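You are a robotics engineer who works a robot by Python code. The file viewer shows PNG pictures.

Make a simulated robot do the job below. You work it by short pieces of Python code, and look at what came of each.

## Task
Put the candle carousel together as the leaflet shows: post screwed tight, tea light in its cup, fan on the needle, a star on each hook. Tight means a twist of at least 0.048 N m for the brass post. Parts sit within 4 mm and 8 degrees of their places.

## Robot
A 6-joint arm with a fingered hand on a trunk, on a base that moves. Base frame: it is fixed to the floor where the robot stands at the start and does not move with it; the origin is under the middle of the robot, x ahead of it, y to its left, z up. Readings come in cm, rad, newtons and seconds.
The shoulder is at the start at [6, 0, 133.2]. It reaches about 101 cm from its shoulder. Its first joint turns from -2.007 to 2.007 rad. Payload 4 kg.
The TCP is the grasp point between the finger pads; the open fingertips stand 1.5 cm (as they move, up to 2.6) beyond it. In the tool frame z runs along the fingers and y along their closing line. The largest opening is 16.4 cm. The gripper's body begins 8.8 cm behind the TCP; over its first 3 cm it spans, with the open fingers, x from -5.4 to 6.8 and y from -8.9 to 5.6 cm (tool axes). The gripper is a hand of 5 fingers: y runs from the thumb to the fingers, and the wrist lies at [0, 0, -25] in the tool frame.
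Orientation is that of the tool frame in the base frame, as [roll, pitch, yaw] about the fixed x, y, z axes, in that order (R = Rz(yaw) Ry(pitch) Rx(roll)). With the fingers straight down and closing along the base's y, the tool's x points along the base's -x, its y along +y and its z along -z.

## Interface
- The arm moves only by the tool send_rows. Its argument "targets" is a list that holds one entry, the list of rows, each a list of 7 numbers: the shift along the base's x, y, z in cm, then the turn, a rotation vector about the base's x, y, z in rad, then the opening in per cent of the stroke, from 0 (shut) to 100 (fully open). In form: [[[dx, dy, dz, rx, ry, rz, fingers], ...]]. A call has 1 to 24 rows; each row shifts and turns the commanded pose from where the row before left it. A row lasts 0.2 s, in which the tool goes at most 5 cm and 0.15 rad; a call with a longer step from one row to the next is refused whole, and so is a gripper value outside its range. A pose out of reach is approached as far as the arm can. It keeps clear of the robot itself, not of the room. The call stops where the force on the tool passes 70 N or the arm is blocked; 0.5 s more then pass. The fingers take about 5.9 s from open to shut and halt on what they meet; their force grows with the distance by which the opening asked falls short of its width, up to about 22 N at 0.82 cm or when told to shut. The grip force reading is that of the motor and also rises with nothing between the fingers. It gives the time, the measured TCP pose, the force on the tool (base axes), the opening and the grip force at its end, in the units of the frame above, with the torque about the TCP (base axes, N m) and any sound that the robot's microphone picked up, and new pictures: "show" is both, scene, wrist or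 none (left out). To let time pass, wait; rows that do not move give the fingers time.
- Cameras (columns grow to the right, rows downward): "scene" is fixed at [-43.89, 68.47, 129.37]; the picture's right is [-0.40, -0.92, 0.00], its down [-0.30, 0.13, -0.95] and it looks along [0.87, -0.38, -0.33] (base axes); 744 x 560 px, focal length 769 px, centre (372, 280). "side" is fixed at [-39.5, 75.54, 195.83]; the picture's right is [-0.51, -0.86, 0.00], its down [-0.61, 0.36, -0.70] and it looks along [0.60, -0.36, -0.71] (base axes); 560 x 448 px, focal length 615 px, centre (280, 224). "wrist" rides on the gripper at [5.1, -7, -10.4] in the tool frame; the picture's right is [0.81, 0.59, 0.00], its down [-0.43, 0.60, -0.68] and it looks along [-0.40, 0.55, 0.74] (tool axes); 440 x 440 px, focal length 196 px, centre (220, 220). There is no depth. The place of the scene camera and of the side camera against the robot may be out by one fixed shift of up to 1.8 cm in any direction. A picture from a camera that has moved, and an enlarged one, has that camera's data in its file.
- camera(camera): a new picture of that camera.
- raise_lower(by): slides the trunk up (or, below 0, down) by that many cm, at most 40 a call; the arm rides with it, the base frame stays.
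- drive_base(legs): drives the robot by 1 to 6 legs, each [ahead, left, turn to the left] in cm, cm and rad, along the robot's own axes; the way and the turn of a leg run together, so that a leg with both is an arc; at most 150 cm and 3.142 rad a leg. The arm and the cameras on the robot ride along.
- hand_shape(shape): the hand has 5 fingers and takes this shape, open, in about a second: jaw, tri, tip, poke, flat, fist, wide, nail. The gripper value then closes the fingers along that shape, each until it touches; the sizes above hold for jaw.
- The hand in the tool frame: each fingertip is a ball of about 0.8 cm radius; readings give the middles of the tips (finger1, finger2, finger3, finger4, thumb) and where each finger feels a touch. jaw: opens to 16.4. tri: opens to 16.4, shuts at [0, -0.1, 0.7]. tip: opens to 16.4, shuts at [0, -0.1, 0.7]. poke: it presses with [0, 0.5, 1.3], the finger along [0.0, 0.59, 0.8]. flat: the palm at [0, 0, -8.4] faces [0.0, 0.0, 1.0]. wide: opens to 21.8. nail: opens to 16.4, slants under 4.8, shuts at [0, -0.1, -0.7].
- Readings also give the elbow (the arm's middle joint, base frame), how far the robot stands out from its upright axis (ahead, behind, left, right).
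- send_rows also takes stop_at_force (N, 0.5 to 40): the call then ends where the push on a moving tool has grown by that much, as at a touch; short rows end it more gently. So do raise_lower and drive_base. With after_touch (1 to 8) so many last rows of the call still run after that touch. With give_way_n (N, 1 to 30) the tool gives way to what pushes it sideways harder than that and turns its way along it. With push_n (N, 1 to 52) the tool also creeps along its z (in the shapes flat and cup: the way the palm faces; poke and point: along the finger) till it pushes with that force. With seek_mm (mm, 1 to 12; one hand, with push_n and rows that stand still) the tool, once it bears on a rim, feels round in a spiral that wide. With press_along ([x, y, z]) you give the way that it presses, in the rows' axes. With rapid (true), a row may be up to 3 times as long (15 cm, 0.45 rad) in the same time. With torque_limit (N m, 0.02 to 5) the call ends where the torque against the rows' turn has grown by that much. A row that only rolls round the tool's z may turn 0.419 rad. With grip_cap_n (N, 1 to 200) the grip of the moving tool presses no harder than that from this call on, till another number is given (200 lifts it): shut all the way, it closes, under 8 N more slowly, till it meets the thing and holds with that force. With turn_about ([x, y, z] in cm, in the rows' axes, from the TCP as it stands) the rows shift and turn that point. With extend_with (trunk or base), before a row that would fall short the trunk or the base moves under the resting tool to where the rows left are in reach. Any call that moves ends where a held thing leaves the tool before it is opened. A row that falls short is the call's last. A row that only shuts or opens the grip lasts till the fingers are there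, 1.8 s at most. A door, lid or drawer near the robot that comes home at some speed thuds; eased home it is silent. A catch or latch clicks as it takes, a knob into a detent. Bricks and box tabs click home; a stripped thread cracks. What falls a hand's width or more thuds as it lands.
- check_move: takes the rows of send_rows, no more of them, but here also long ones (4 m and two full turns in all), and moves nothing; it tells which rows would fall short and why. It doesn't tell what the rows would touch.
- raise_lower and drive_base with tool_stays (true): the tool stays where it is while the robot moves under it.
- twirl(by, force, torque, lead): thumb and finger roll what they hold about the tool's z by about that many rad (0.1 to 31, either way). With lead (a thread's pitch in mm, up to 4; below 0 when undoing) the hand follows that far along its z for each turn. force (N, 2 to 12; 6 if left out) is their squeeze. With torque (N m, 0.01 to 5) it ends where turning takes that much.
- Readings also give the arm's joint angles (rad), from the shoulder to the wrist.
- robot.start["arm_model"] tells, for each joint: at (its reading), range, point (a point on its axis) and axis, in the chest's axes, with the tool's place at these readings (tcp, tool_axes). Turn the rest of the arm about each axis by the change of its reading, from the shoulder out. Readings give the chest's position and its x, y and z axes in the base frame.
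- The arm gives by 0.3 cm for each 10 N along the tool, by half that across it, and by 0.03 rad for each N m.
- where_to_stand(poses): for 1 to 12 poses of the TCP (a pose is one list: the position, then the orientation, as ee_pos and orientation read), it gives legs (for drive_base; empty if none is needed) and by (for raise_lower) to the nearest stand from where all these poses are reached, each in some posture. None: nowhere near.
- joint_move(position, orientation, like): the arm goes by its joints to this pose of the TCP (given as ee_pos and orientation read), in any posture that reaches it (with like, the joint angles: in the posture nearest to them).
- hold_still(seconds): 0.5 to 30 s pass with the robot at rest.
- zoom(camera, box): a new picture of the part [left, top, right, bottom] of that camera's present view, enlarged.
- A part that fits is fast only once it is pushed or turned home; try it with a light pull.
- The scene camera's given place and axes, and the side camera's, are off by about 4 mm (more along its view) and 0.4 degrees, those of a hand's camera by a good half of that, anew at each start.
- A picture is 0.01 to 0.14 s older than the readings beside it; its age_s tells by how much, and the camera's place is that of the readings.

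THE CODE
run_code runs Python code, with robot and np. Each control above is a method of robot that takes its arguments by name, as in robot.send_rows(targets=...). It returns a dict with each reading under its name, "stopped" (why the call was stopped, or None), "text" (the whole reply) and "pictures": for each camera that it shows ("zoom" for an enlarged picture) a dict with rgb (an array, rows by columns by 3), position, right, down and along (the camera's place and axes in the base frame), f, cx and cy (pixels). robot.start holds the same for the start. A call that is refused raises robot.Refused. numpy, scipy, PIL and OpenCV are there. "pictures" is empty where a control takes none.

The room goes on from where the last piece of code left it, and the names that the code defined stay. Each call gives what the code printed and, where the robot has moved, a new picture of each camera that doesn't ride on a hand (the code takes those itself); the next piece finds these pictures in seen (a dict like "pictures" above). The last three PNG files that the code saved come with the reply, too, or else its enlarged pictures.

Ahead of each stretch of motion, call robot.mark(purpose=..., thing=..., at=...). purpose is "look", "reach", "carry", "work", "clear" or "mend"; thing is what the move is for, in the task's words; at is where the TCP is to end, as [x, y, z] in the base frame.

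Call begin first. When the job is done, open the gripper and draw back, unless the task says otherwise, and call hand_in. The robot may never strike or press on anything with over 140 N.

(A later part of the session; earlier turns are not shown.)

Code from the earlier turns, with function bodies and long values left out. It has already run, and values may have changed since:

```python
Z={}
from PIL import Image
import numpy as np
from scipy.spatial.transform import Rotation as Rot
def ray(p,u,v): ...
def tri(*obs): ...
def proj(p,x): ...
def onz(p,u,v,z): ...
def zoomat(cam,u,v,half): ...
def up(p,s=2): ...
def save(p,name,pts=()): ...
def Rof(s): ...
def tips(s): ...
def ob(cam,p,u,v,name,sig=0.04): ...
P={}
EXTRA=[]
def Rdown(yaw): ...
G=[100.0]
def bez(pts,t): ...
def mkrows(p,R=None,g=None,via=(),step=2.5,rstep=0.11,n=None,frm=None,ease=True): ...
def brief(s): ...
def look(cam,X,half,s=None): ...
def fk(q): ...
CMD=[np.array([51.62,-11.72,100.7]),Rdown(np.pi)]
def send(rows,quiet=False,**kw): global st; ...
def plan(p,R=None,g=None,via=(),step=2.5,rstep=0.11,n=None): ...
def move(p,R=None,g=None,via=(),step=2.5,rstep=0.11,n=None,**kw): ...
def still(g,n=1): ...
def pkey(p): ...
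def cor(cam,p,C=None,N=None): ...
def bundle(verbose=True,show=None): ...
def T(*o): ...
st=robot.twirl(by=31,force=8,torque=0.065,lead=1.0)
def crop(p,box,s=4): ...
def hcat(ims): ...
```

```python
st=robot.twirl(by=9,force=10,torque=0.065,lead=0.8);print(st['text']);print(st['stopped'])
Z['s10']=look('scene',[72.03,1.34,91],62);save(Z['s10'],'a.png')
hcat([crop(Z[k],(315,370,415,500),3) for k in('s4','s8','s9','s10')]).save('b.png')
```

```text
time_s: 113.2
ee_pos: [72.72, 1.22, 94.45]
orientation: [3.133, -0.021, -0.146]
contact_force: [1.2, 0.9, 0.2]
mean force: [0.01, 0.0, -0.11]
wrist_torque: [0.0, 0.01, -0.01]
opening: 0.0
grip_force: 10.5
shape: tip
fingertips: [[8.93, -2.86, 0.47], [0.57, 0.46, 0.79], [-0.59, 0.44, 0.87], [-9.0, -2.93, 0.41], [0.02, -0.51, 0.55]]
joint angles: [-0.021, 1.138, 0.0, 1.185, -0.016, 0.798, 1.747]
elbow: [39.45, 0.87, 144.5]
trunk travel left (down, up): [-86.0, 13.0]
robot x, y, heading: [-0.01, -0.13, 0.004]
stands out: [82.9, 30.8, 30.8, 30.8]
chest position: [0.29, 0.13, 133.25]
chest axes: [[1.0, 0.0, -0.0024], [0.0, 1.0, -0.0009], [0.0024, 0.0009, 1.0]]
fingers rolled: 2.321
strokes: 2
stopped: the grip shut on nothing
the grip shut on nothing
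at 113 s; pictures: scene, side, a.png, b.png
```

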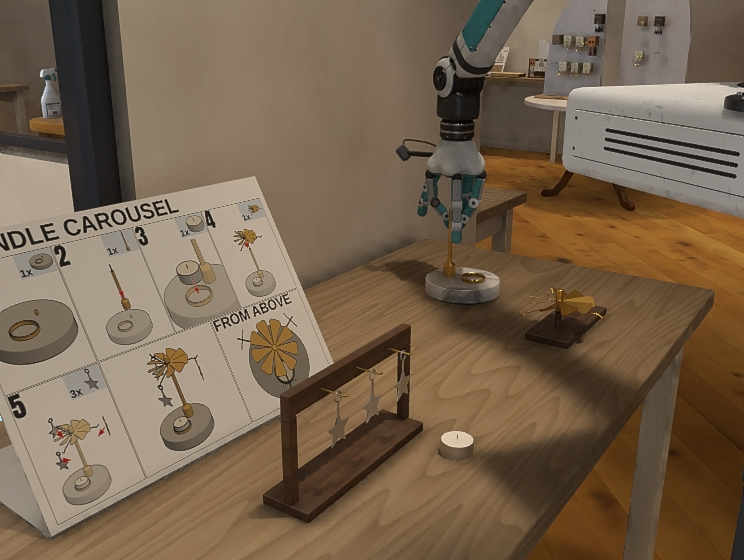

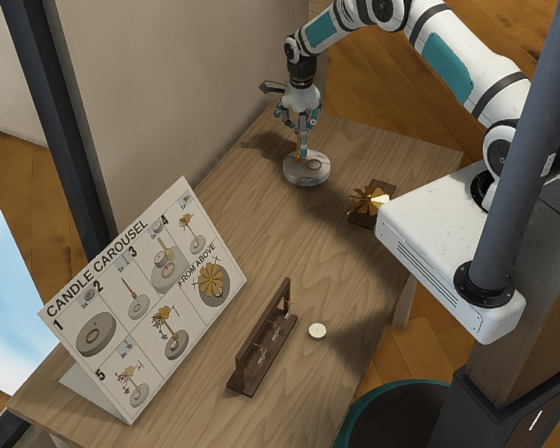

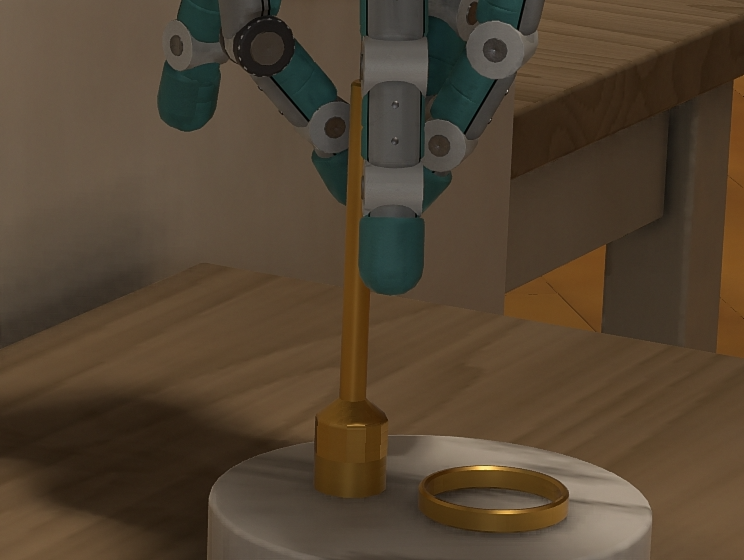

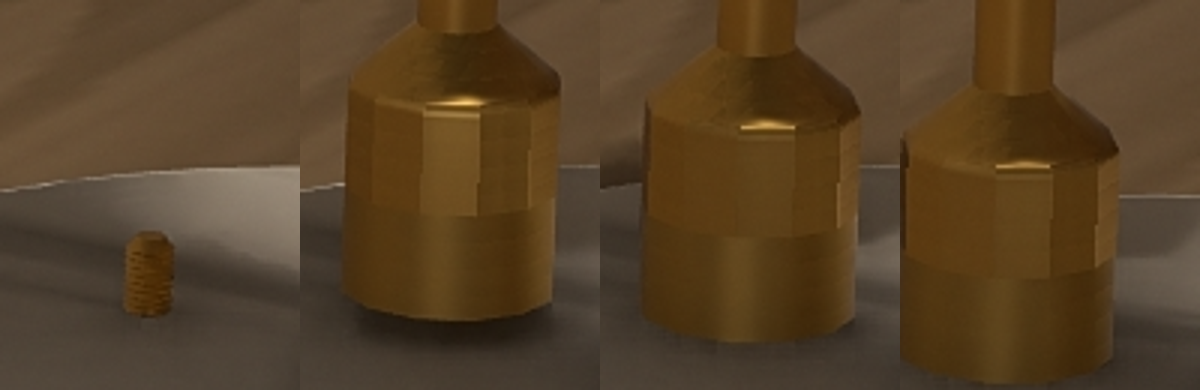

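```python
Z['w10']=look('wrist',[71.2,1.8,85.6],50);save(Z['w10'],'a.png')
Z['w10b']=up(zoomat('wrist',212,225,55));save(Z['w10b'],'b.png')
Z['d10']=look('side',[72.03,1.34,91],47);save(Z['d10'],'c.png')
```

```text
at 113 s; pictures: a.png, b.png, c.png
```

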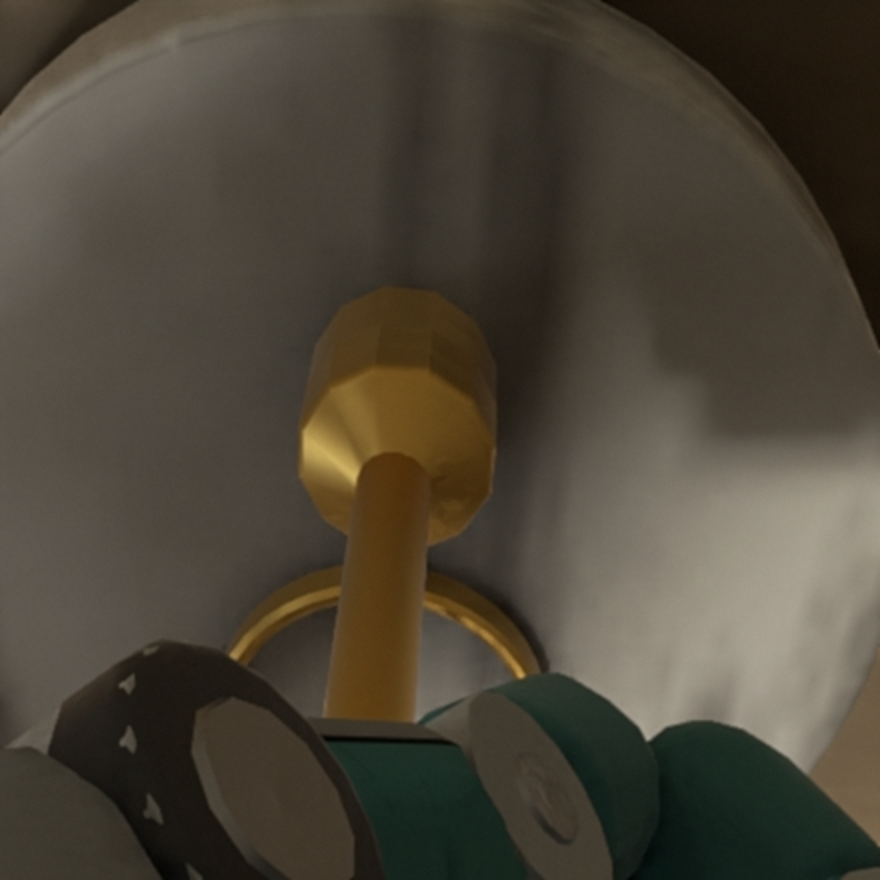

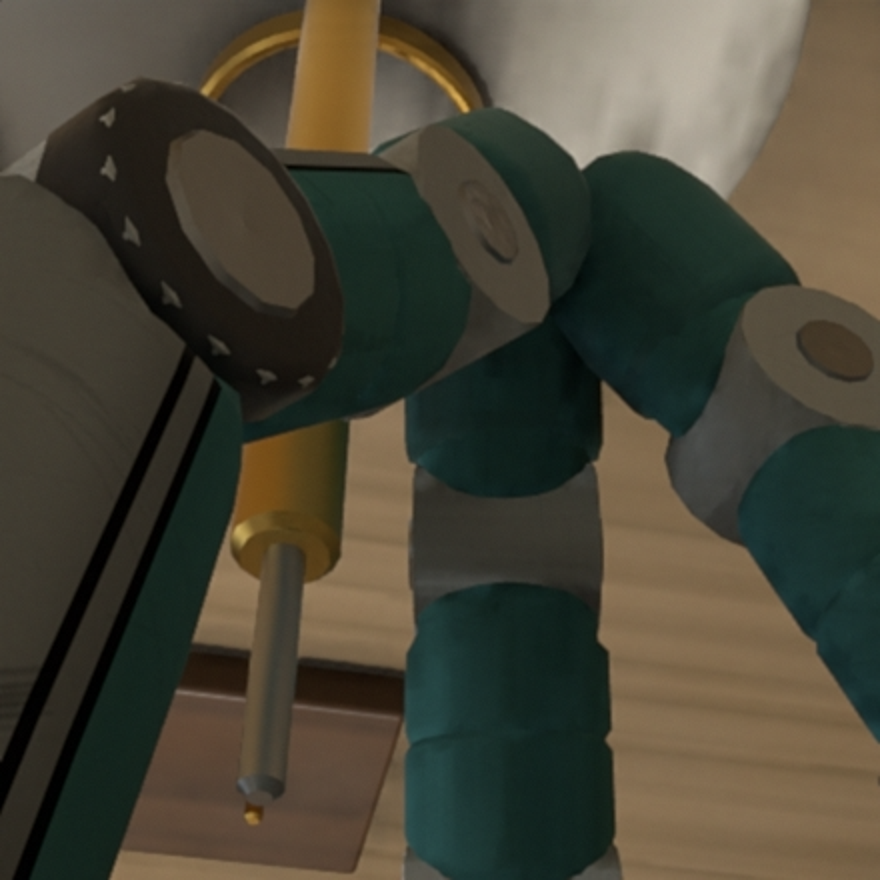

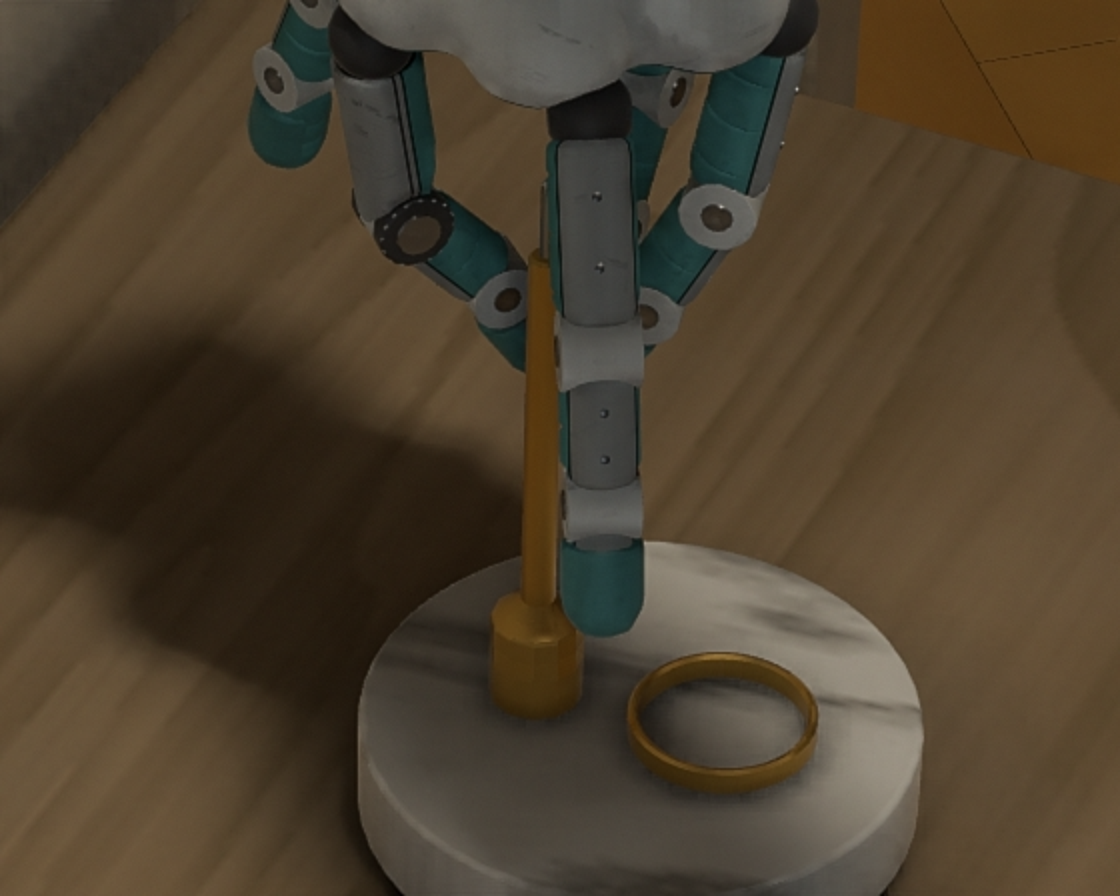

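```python
ob('wrist',Z['w8b'],461,645,'needle8',.02);ob('side',Z['d8'],564.5,135,'needle8')
ob('wrist',Z['w8b'],452,420,'ptop8',.02);ob('scene',Z['s8'],380,64,'ptop8');ob('side',Z['d8'],562.5,211,'ptop8')
ob('wrist',Z['w8'],498.5,426,'cone8',.03);ob('scene',Z['s8'],367.5,378,'cone8');ob('side',Z['d8'],553.5,549,'cone8')
ob('wrist',Z['w9b'],456,686,'needle9',.02);ob('scene',Z['s9'],381.5,5,'needle9')
ob('wrist',Z['w9b'],453,450,'ptop9',.02);ob('scene',Z['s9'],379,72,'ptop9')
ob('wrist',Z['w9'],371,435,'cone9',.03);ob('scene',Z['s9'],367.5,386,'cone9')
ob('wrist',Z['w10b'],259,798,'needle10',.02);ob('side',Z['d10'],546,183,'needle10',.08)
ob('wrist',Z['w10b'],285,556,'ptop10',.02);ob('scene',Z['s10'],364,82,'ptop10',.06);ob('side',Z['d10'],546,257,'ptop10',.06)
ob('wrist',Z['w10'],394,486,'cone10',.03);ob('scene',Z['s10'],353,399,'cone10');ob('side',Z['d10'],538.5,594,'cone10')
ob('scene',Z['s10'],494.5,488,'cup10');ob('side',Z['d10'],722.5,714,'cup10')
ob('wrist',Z['w8b'],66,705,'peg');ob('wrist',Z['w10b'],253,818,'peg')
EXTRA.append(lambda Q:(Q['peg'][:2]-Q['pcone'][:2])/0.06)
for k in('8','9','10'): EXTRA.append(lambda Q,k=k:np.r_[(Q['needle'+k][:2]-Q['cone'+k][:2])/0.04,(Q['ptop'+k][:2]-Q['needle'+k][:2])/0.02,(Q['needle'+k][2]-Q['cone'+k][2]-(Q['needle'][2]-Q['pcone'][2]))/0.04])
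bundle(show=['stud_top','cup','needle9','cone8','cone9','needle10','ptop10','cone10','cup10','fantop','teatop','r1','r2','r3'])
for a,b in(('stud_top','cup'),('cone10','cup10')):
    d=P[a]-P[b];print(np.degrees(np.arctan2(d[1],d[0])),np.hypot(d[0],d[1]))
R=Rof(st);print('cam tcp',Z['w10']['position']-R@[5.1,-7,-10.4],st['ee_pos'])
```

```text
scene [0.0463, 0.0146, -0.056, 0.0042, -0.0021, -0.0032]
side [0.0325, 0.0094, 0.1339, -0.0007, 0.0022, 0.0069]
wrist [-0.1734, 0.0645, 0.3113, -0.0003, 0.0031, 0.0003]
shift [-0.3093, -0.7206, -0.4441]
pose [ 35.06 -36.07 125.69] [ 0.117  0.016 -0.001]
pose [ 46.44 -18.59 111.21] [-0.094 -0.068 -0.004]
pose [ 66.86  -5.61 109.32] [-0.049  0.025  0.022]
pose [ 77.29   8.29 105.96] [-0.084  0.038  0.039]
pose [ 78.24   7.53 105.12] [ 0.017 -0.02  -0.021]
pose [ 80.54   0.24 105.35] [ 0.039  0.022 -0.007]
stud_top [72.133  1.37  85.653] +- [0.062 0.047 0.096]
cup [68.18  -0.968 85.516] +- [0.064 0.049 0.094]
needle9 [72.216  1.345 99.345] +- [0.09  0.062 0.086]
cone8 [72.188  1.358 87.885] +- [0.059 0.052 0.097]
cone9 [72.208  1.341 87.632] +- [0.086 0.063 0.098]
needle10 [71.149  2.423 99.373] +- [0.058 0.053 0.088]
ptop10 [71.148  2.421 97.359] +- [0.059 0.053 0.087]
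cone10 [71.16   2.407 87.675] +- [0.057 0.052 0.097]
cup10 [67.409 -0.332 85.631] +- [0.126 0.089 0.118]
fantop [46.112 -2.947 89.734] +- [0.054 0.061 0.081]
teatop [21.948 28.47  84.002] +- [0.157 0.144 0.177]
r1 [18.426 44.079 94.211] +- [0.182 0.163 0.181]
r2 [21.626 39.042 94.206] +- [0.183 0.157 0.186]
r3 [24.803 33.998 94.204] +- [0.175 0.148 0.179]
rms 0.49468895892510767
big side foot4 [0.591 2.221]
30.599125567107347 4.593393920246347
36.1369651681633 4.644590103623928
cam tcp [72.379  1.227 94.676] [72.72, 1.22, 94.45]
at 113 s; pictures: none, as the robot has not moved
```

```python
robot.mark(purpose='mend',thing='brass post',at=[71.15,2.42,94.6])
st=robot.hand_shape(shape='jaw');G[0]=100;print(st['ee_pos'],st['orientation'])
CMD[0]=np.array([72.5,1.22,94.6]);CMD[1]=Rof(st)
move([71.15,2.42,94.8],Rdown(2.8),g=11,n=23,grip_cap_n=200)
Z['w11']=look('wrist',[70.2,1.8,85.6],50);save(Z['w11'],'a.png')
Z['w11b']=up(zoomat('wrist',222,225,55));save(Z['w11b'],'b.png')
Z['s11']=look('scene',[72.03,1.34,91],62);save(cor('scene',Z['s11']),'c.png',tips(st))
```

```text
[72.72, 1.21, 94.45] [3.133, -0.021, -0.146]
time_s: 119.1
ee_pos: [71.32, 2.45, 94.7]
orientation: [-3.138, -0.005, 2.795]
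contact_force: [-0.1, -0.3, 0.2]
wrist_torque: [-0.01, 0.01, -0.01]
opening: 1.84
grip_force: 0.0
shape: jaw
fingertips: [[1.6, -0.47, 0.71], [1.06, 1.36, 0.66], [-0.96, 1.32, 0.67], [-1.66, -0.56, 0.62], [0.09, -1.65, 0.66]]
joint angles: [-0.037, 1.115, 0.0, 1.223, -0.002, 0.805, -1.187]
elbow: [39.25, 1.28, 145.26]
joints allow a turn about the tool's z of: [4.189, -1.745]
trunk travel left (down, up): [-86.0, 13.0]
robot x, y, heading: [-0.01, -0.13, 0.004]
stands out: [77.2, 30.8, 30.8, 30.8]
chest position: [0.29, 0.14, 133.25]
chest axes: [[1.0, 0.0, -0.0023], [0.0, 1.0, -0.001], [0.0023, 0.001, 1.0]]
CMD [71.15  2.42 94.8 ] fk [ 71.032   2.381 -38.141]
at 119 s; pictures: scene, side, a.png, b.png, c.png
```

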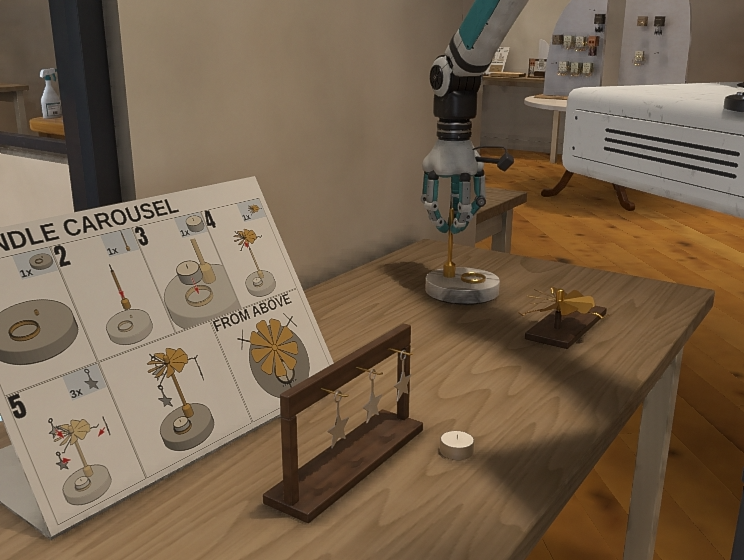

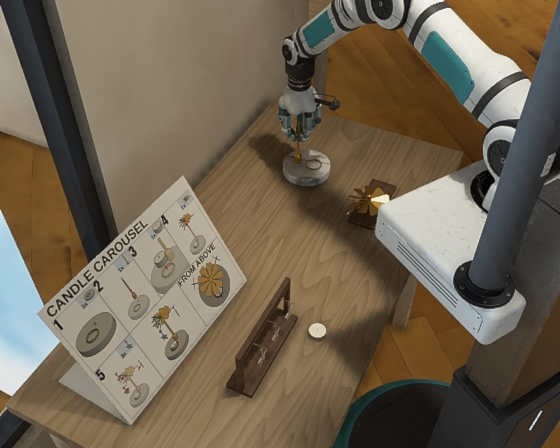

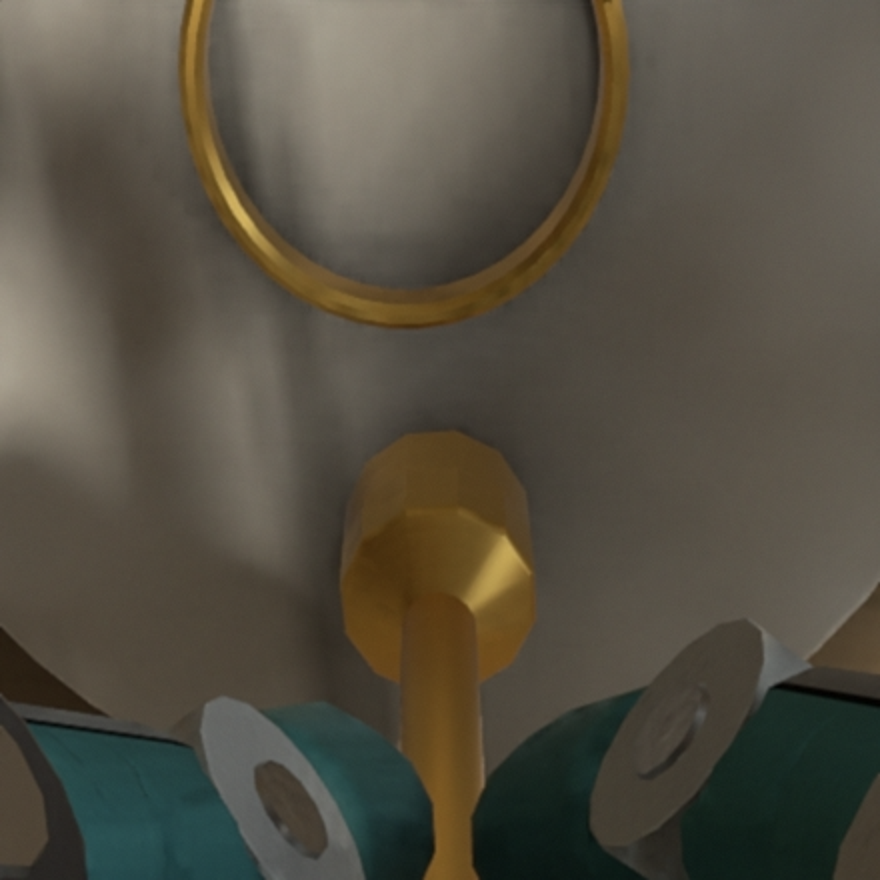

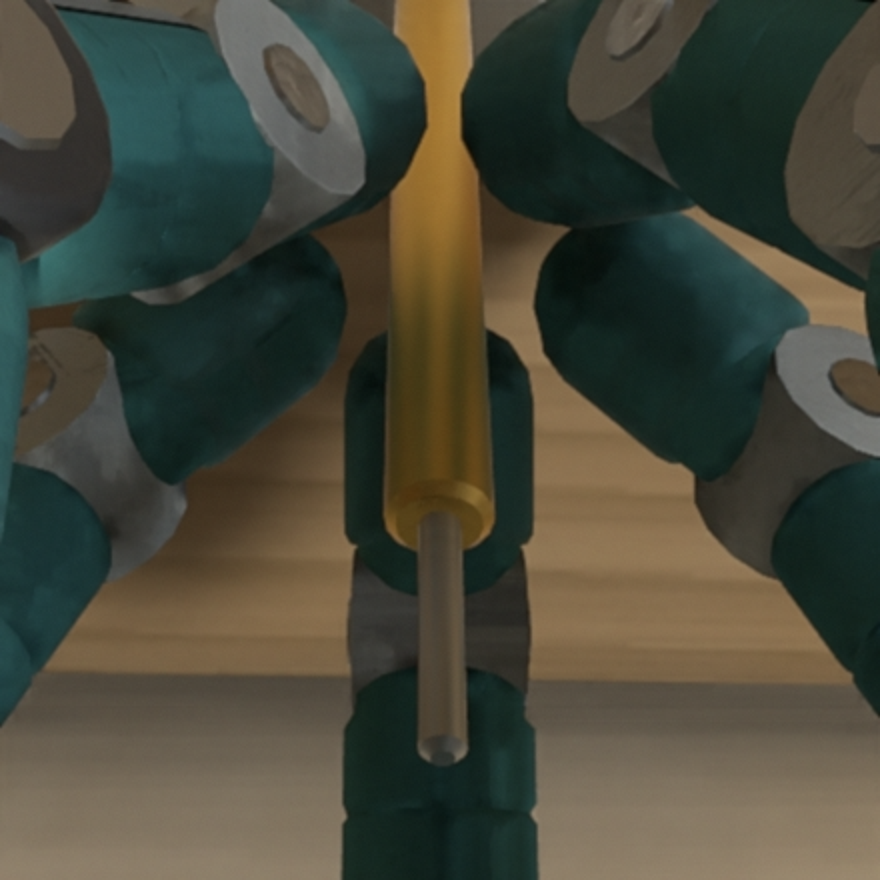

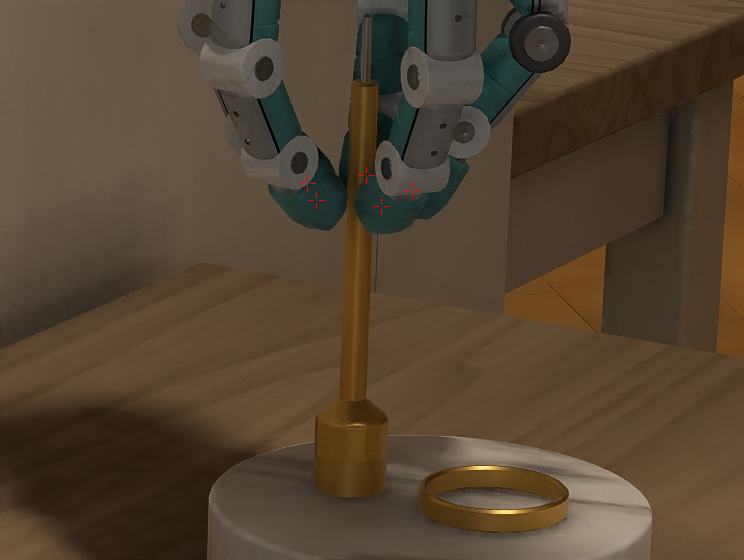

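```python
c=robot.camera(camera='side');print([k for k in c])
def ft(n=30):
    A=[]
    for i in range(n):
        c=robot.camera(camera='side');A.append(c['contact_force']+c['wrist_torque']+[c['time_s']])
    A=np.array(A);print('F,T',np.round(A.mean(0),4).tolist(),'sd',A.std(0));return A.mean(0)
try: ft(12)
except Exception as e: print(e)
robot.mark(purpose='work',thing='brass post',at=[71.15,2.42,94.7])
send(still(0,3),grip_cap_n=16)
Z['w12']=look('wrist',[70.2,1.8,85.6],50);save(Z['w12'],'a.png')
Z['w12b']=up(zoomat('wrist',222,225,55));save(Z['w12b'],'b.png')
Z['s12']=look('scene',[72.03,1.34,91],62);save(cor('scene',Z['s12']),'c.png')
```

```text
['stopped', 'text', 'taken', 'pictures']
'contact_force'
time_s: 120.8
ee_pos: [71.27, 2.37, 94.8]
orientation: [-3.134, -0.007, 2.795]
contact_force: [-1.3, -1.7, 0.1]
mean force: [-0.69, -0.52, 0.51]
wrist_torque: [-0.01, 0.02, 0.03]
opening: 0.12
grip_force: 10.9
shape: jaw
fingertips: [[0.89, -0.17, 0.76], [0.48, 0.73, 0.68], [-0.51, 0.63, 0.72], [-0.84, -0.25, 0.63], [-0.08, -0.89, 0.71]]
touch: [[0.41, -0.13, 0.74], [0.27, 0.32, 0.74], [-0.32, 0.25, 0.71], [-0.42, -0.11, 0.79], [0.02, -0.33, 0.75]]
joint angles: [-0.037, 1.121, 0.0, 1.218, -0.003, 0.81, -1.185]
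elbow: [39.5, 1.26, 145.08]
joints allow a turn about the tool's z of: [4.189, -1.745]
trunk travel left (down, up): [-86.0, 13.0]
robot x, y, heading: [-0.01, -0.13, 0.004]
stands out: [77.2, 30.8, 30.8, 30.8]
chest position: [0.3, 0.12, 133.25]
chest axes: [[1.0, -0.0001, -0.0024], [0.0001, 1.0, -0.0008], [0.0024, 0.0008, 1.0]]
CMD [71.15  2.42 94.8 ] fk [ 70.929   2.359 -38.372]
at 121 s; pictures: scene, side, a.png, b.png, c.png
```

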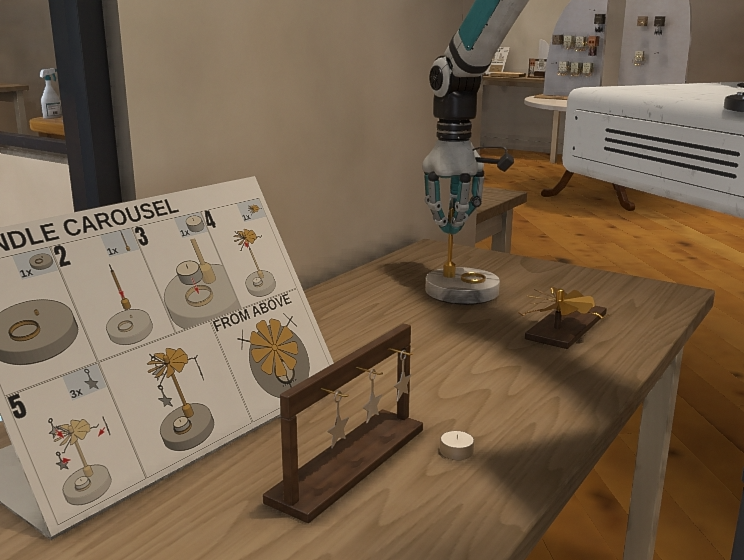

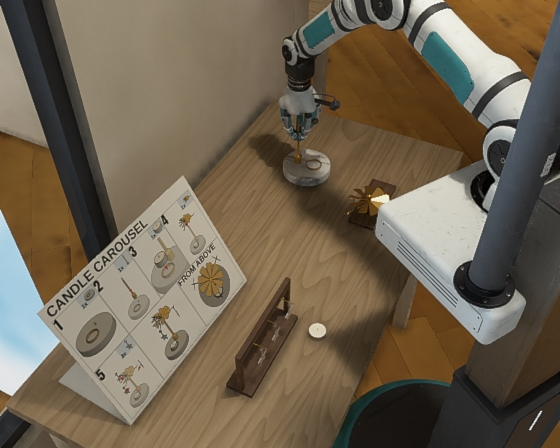

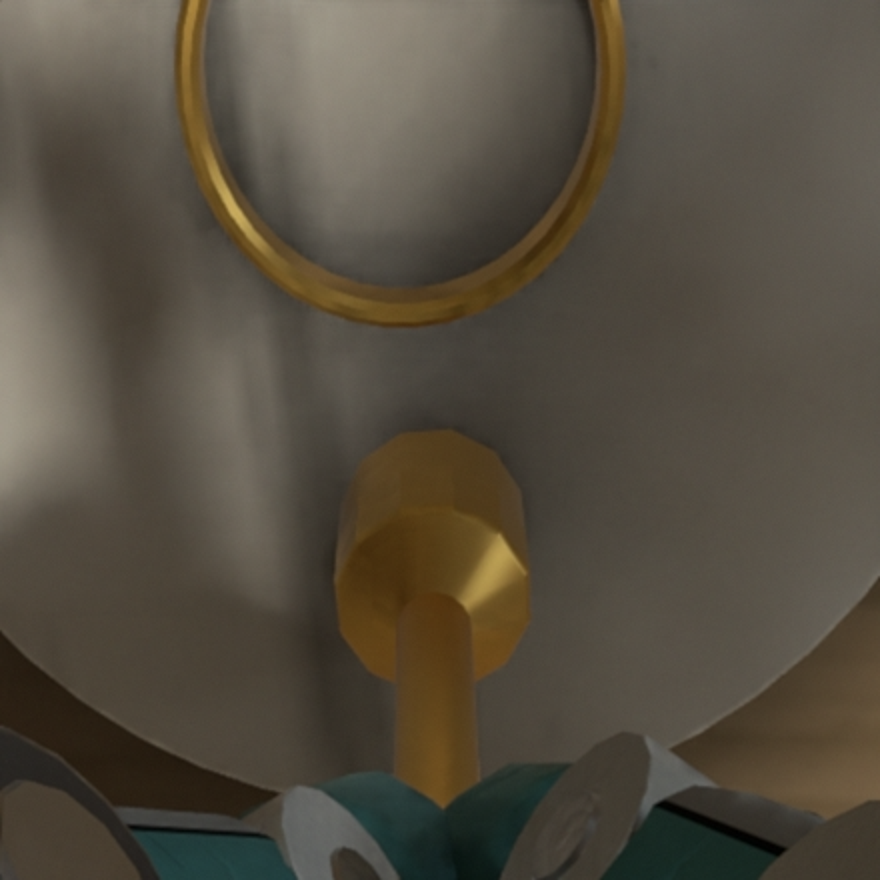

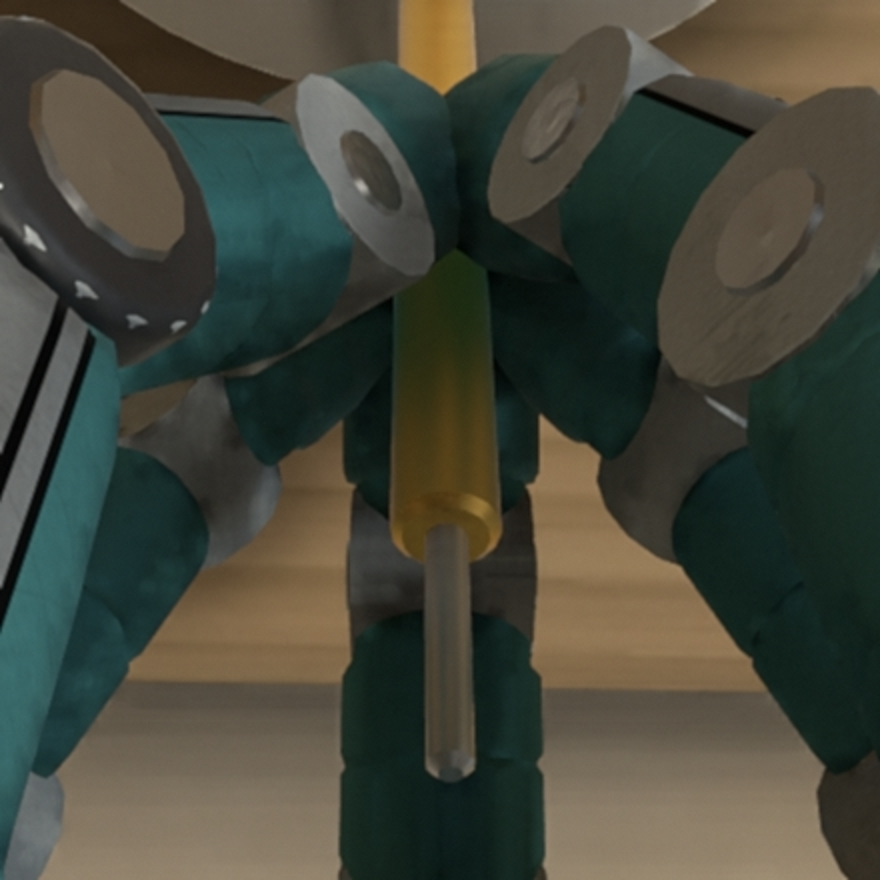

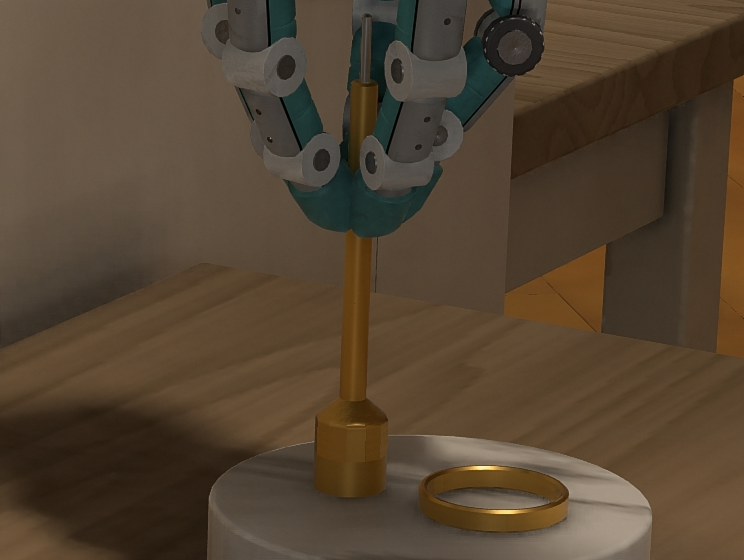

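```python
send([[0,0,0,0,0,-0.025,0]]*14,torque_limit=0.07)
def topview(cam,p,c,half,n=600):
    import cv2
    q=cor(cam,p);g=np.linspace(-half,half,n);X,Y=np.meshgrid(g,-g)
    D=np.stack([c[0]+X,c[1]+Y,np.full_like(X,c[2])],-1)-q['position'];z=D@q['along']
    return Image.fromarray(cv2.remap(q['rgb'],(q['cx']-.5+q['f']*(D@q['right'])/z).astype('f4'),(q['cy']-.5+q['f']*(D@q['down'])/z).astype('f4'),cv2.INTER_CUBIC))
Z['w13']=look('wrist',[70.2,1.8,85.6],50);save(Z['w13'],'a.png')
Z['s13']=look('scene',[72.03,1.34,91],62)
hcat([crop(Z[k],(300,380,400,510),3) for k in('s10','s11','s12','s13')]).save('b.png')
hcat([topview('wrist',Z[k],[71.15,2.42,87.0],1.8,400) for k in('w11','w12','w13')]).save('c.png')
```

```text
time_s: 125.3
ee_pos: [71.42, 2.45, 94.59]
orientation: [-3.137, -0.004, 2.45]
contact_force: [0.9, -0.7, 0.1]
wrist_torque: [-0.03, 0.06, 0.11]
opening: 0.11
grip_force: 15.9
shape: jaw
fingertips: [[0.74, -0.31, 0.84], [0.6, 0.71, 0.73], [-0.51, 0.82, 0.61], [-0.84, -0.25, 0.63], [-0.08, -0.89, 0.71]]
touch: [[0.41, -0.27, 0.8], [0.32, 0.3, 0.67], [-0.17, 0.32, 0.67], [-0.41, -0.09, 0.73], [-0.02, -0.43, 0.72]]
joint angles: [-0.037, 1.119, 0.0, 1.22, -0.002, 0.806, -0.841]
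elbow: [39.5, 1.26, 145.08]
joints allow a turn about the tool's z of: [3.84, -2.094]
trunk travel left (down, up): [-86.0, 13.0]
robot x, y, heading: [-0.01, -0.13, 0.004]
stands out: [77.2, 30.8, 30.8, 30.8]
chest position: [0.34, 0.13, 133.25]
chest axes: [[1.0, 0.0001, -0.0027], [-0.0001, 1.0, -0.0009], [0.0027, 0.0009, 1.0]]
CMD [71.15  2.42 94.8 ] fk [ 71.002   2.378 -38.306]
at 125 s; pictures: scene, side, a.png, b.png, c.png
```

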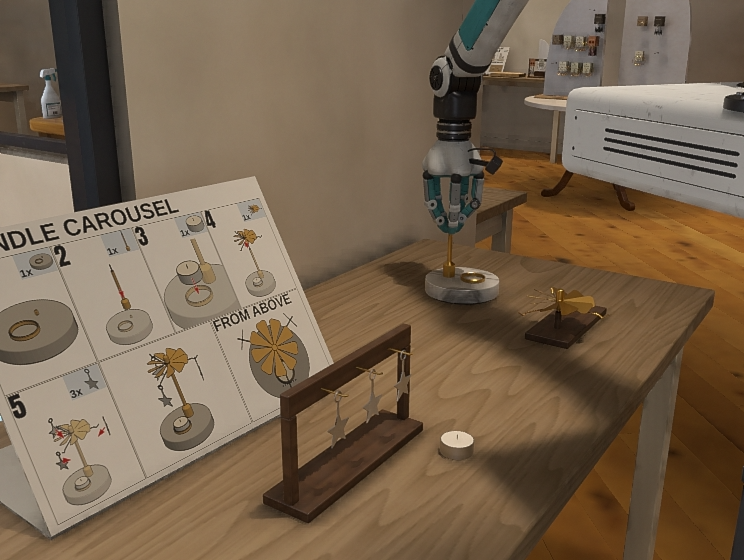

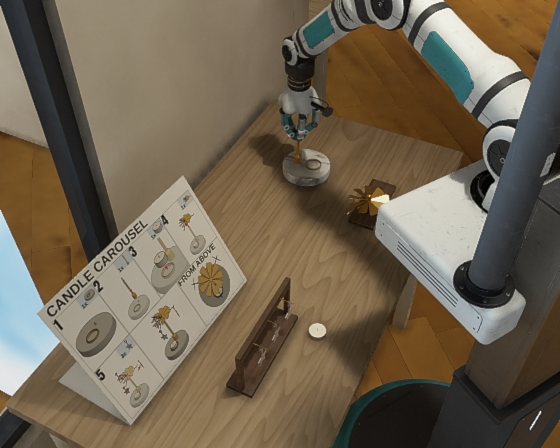

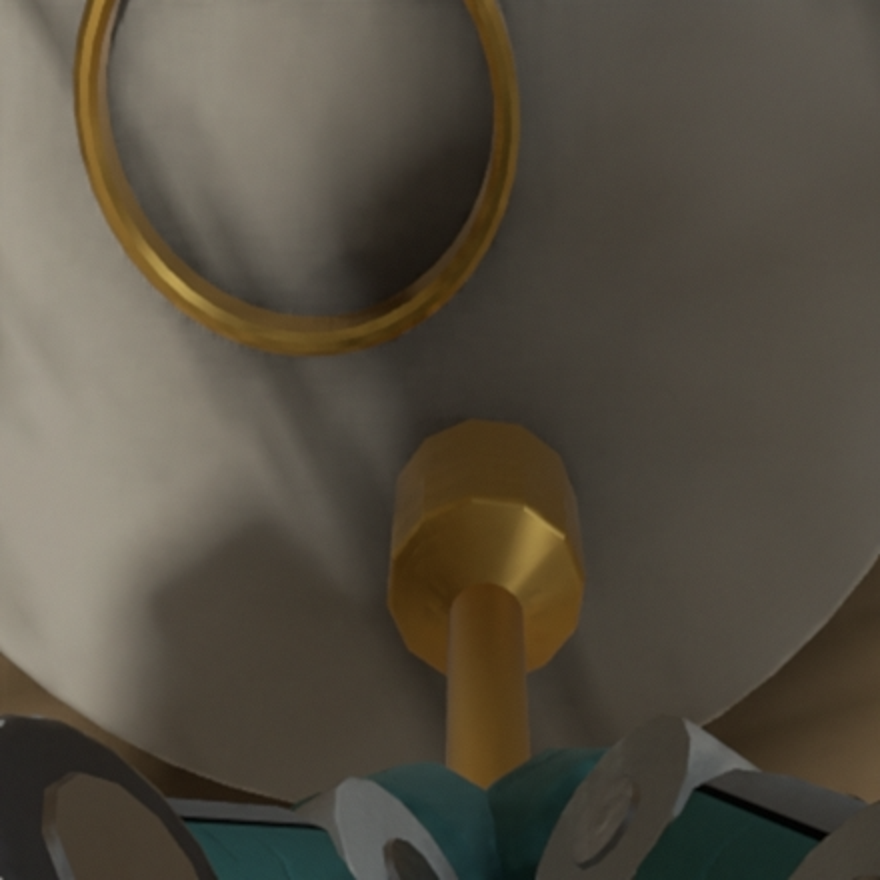

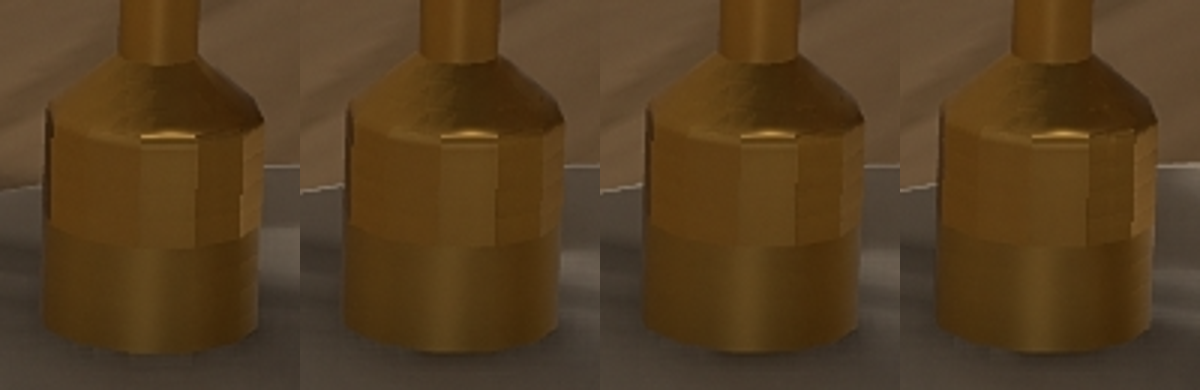

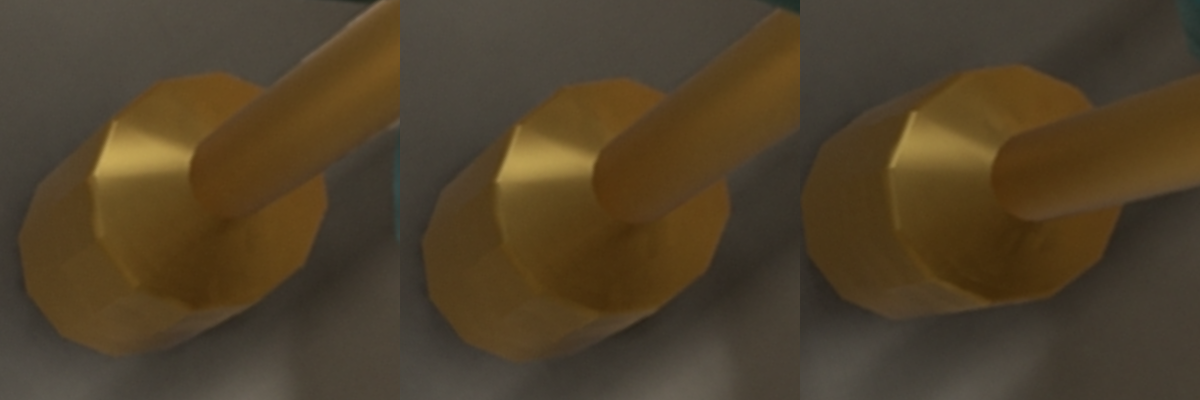

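```python
for i in range(4):
    st=robot.hold_still(seconds=0.5);print(st['time_s'],st['wrist_torque'],st['mean force'],st['grip_force'])
print(st['text'])
Z['s14']=look('scene',[72.03,1.34,91],62)
hcat([crop(Z[k],(300,380,400,510),3) for k in('s10','s12','s13','s14')]).save('b.png')
hcat([crop(Z[k],(400,440,600,550),2) for k in('s10','s12','s14')]).save('c.png')
```

```text
125.8 [-0.01, 0.04, 0.08] [1.48, -0.7, -0.33] 16.5
126.3 [-0.01, 0.04, 0.05] [1.87, -1.21, -0.37] 16.2
126.8 [0.0, 0.03, 0.09] [1.36, -0.81, 0.26] 16.0
127.3 [-0.07, 0.05, 0.08] [0.95, -0.69, 0.12] 15.7
time_s: 127.3
ee_pos: [71.4, 2.47, 94.59]
orientation: [-3.134, -0.004, 2.45]
contact_force: [1.5, -0.9, 0.1]
mean force: [0.95, -0.69, 0.12]
wrist_torque: [-0.07, 0.05, 0.08]
opening: 0.01
grip_force: 15.7
shape: jaw
fingertips: [[0.74, -0.31, 0.84], [0.43, 0.79, 0.75], [-0.5, 0.62, 0.68], [-0.93, -0.3, 0.69], [-0.08, -0.89, 0.71]]
touch: [[0.42, -0.12, 0.81], [0.33, 0.31, 0.66], [-0.15, 0.26, 0.72], [-0.42, -0.12, 0.7], [0.03, -0.39, 0.69]]
joint angles: [-0.037, 1.119, 0.0, 1.22, -0.002, 0.808, -0.841]
elbow: [39.5, 1.26, 145.08]
trunk travel left (down, up): [-86.0, 13.0]
robot x, y, heading: [-0.01, -0.13, 0.004]
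stands out: [77.2, 30.8, 30.8, 30.8]
chest position: [0.34, 0.13, 133.25]
chest axes: [[1.0, 0.0, -0.0027], [0.0, 1.0, -0.0009], [0.0027, 0.0009, 1.0]]
at 127 s; pictures: scene, side, b.png, c.png
```

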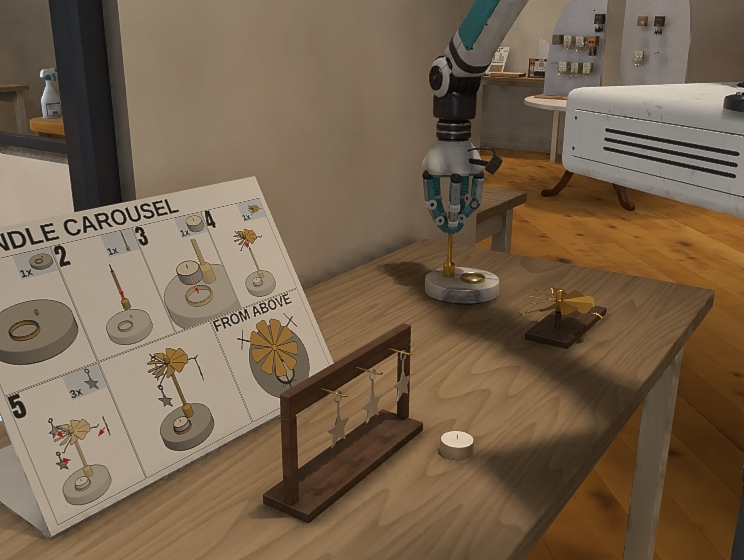

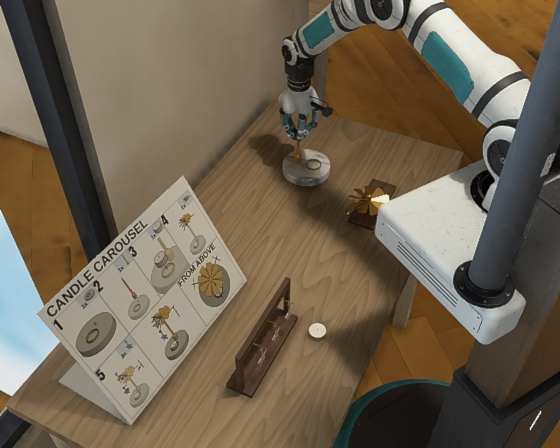

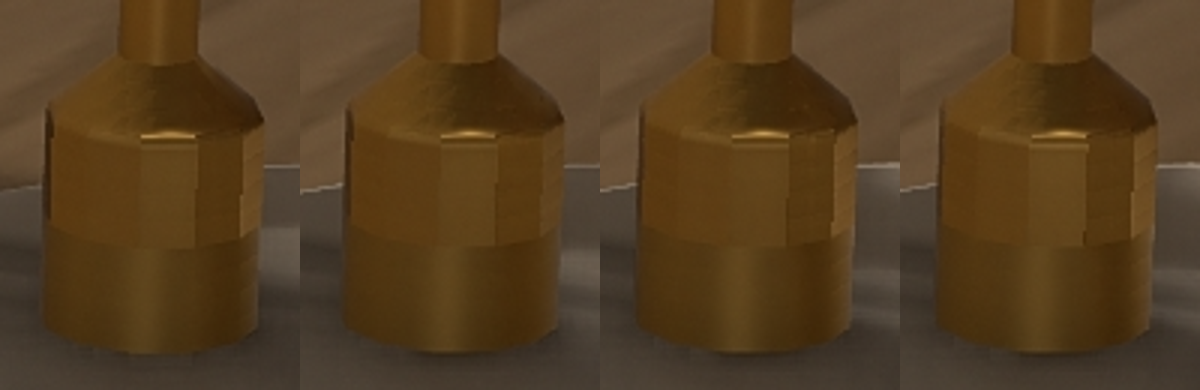

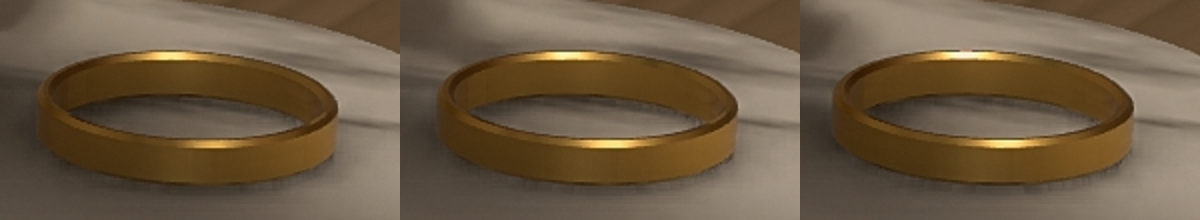

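```python
tz=[0.11,0.08,0.05,0.09,0.08]
for i in range(4):
    st=robot.hold_still(seconds=0.5);tz.append(st['wrist_torque'][2])
print(tz,np.mean(tz))
def chk(*poses,g=None):
    rows=[];p0,R0=CMD
    for p,R in poses:
        rows.append([*map(float,np.array(p)-p0),*map(float,Rot.from_matrix(R@R0.T).as_rotvec()),G[0] if g is None else g]);p0,R0=np.array(p,float),R
    r=robot.check_move(targets=[rows]);print(r['text']);return r
for y in (2.45,3.14,3.8):
    chk(([71,2.4,103],CMD[1]),([21.95,28.47,95],Rdown(y)),([21.95,28.47,84],Rdown(y)))
Z['stea']=look('scene',P['teatop'],62);save(Z['stea'],'a.png')
Z['dtea']=look('side',P['teatop'],47);save(Z['dtea'],'b.png')
Z['sstar']=look('scene',P['r2']-[0,0,2.5],62);save(Z['sstar'],'c.png')
```

```text
[0.11, 0.08, 0.05, 0.09, 0.08, 0.05, 0.08, 0.08, 0.08] 0.07777777777777778
every row is in reach
fingertips at the last pose, as now bent (base frame): [[21.3, 28.8, 83.2], [22.2, 29.4, 83.3], [23.0, 28.7, 83.3], [22.6, 27.7, 83.3], [21.6, 27.8, 83.3]]
every row is in reach
fingertips at the last pose, as now bent (base frame): [[21.3, 28.2, 83.2], [21.6, 29.2, 83.3], [22.6, 29.2, 83.3], [23.0, 28.2, 83.3], [22.1, 27.6, 83.3]]
every row is in reach
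fingertips at the last pose, as now bent (base frame): [[21.7, 27.8, 83.2], [21.3, 28.7, 83.3], [22.1, 29.4, 83.3], [23.0, 28.8, 83.3], [22.7, 27.8, 83.3]]
at 129 s; pictures: scene, side, a.png, b.png, c.png
```

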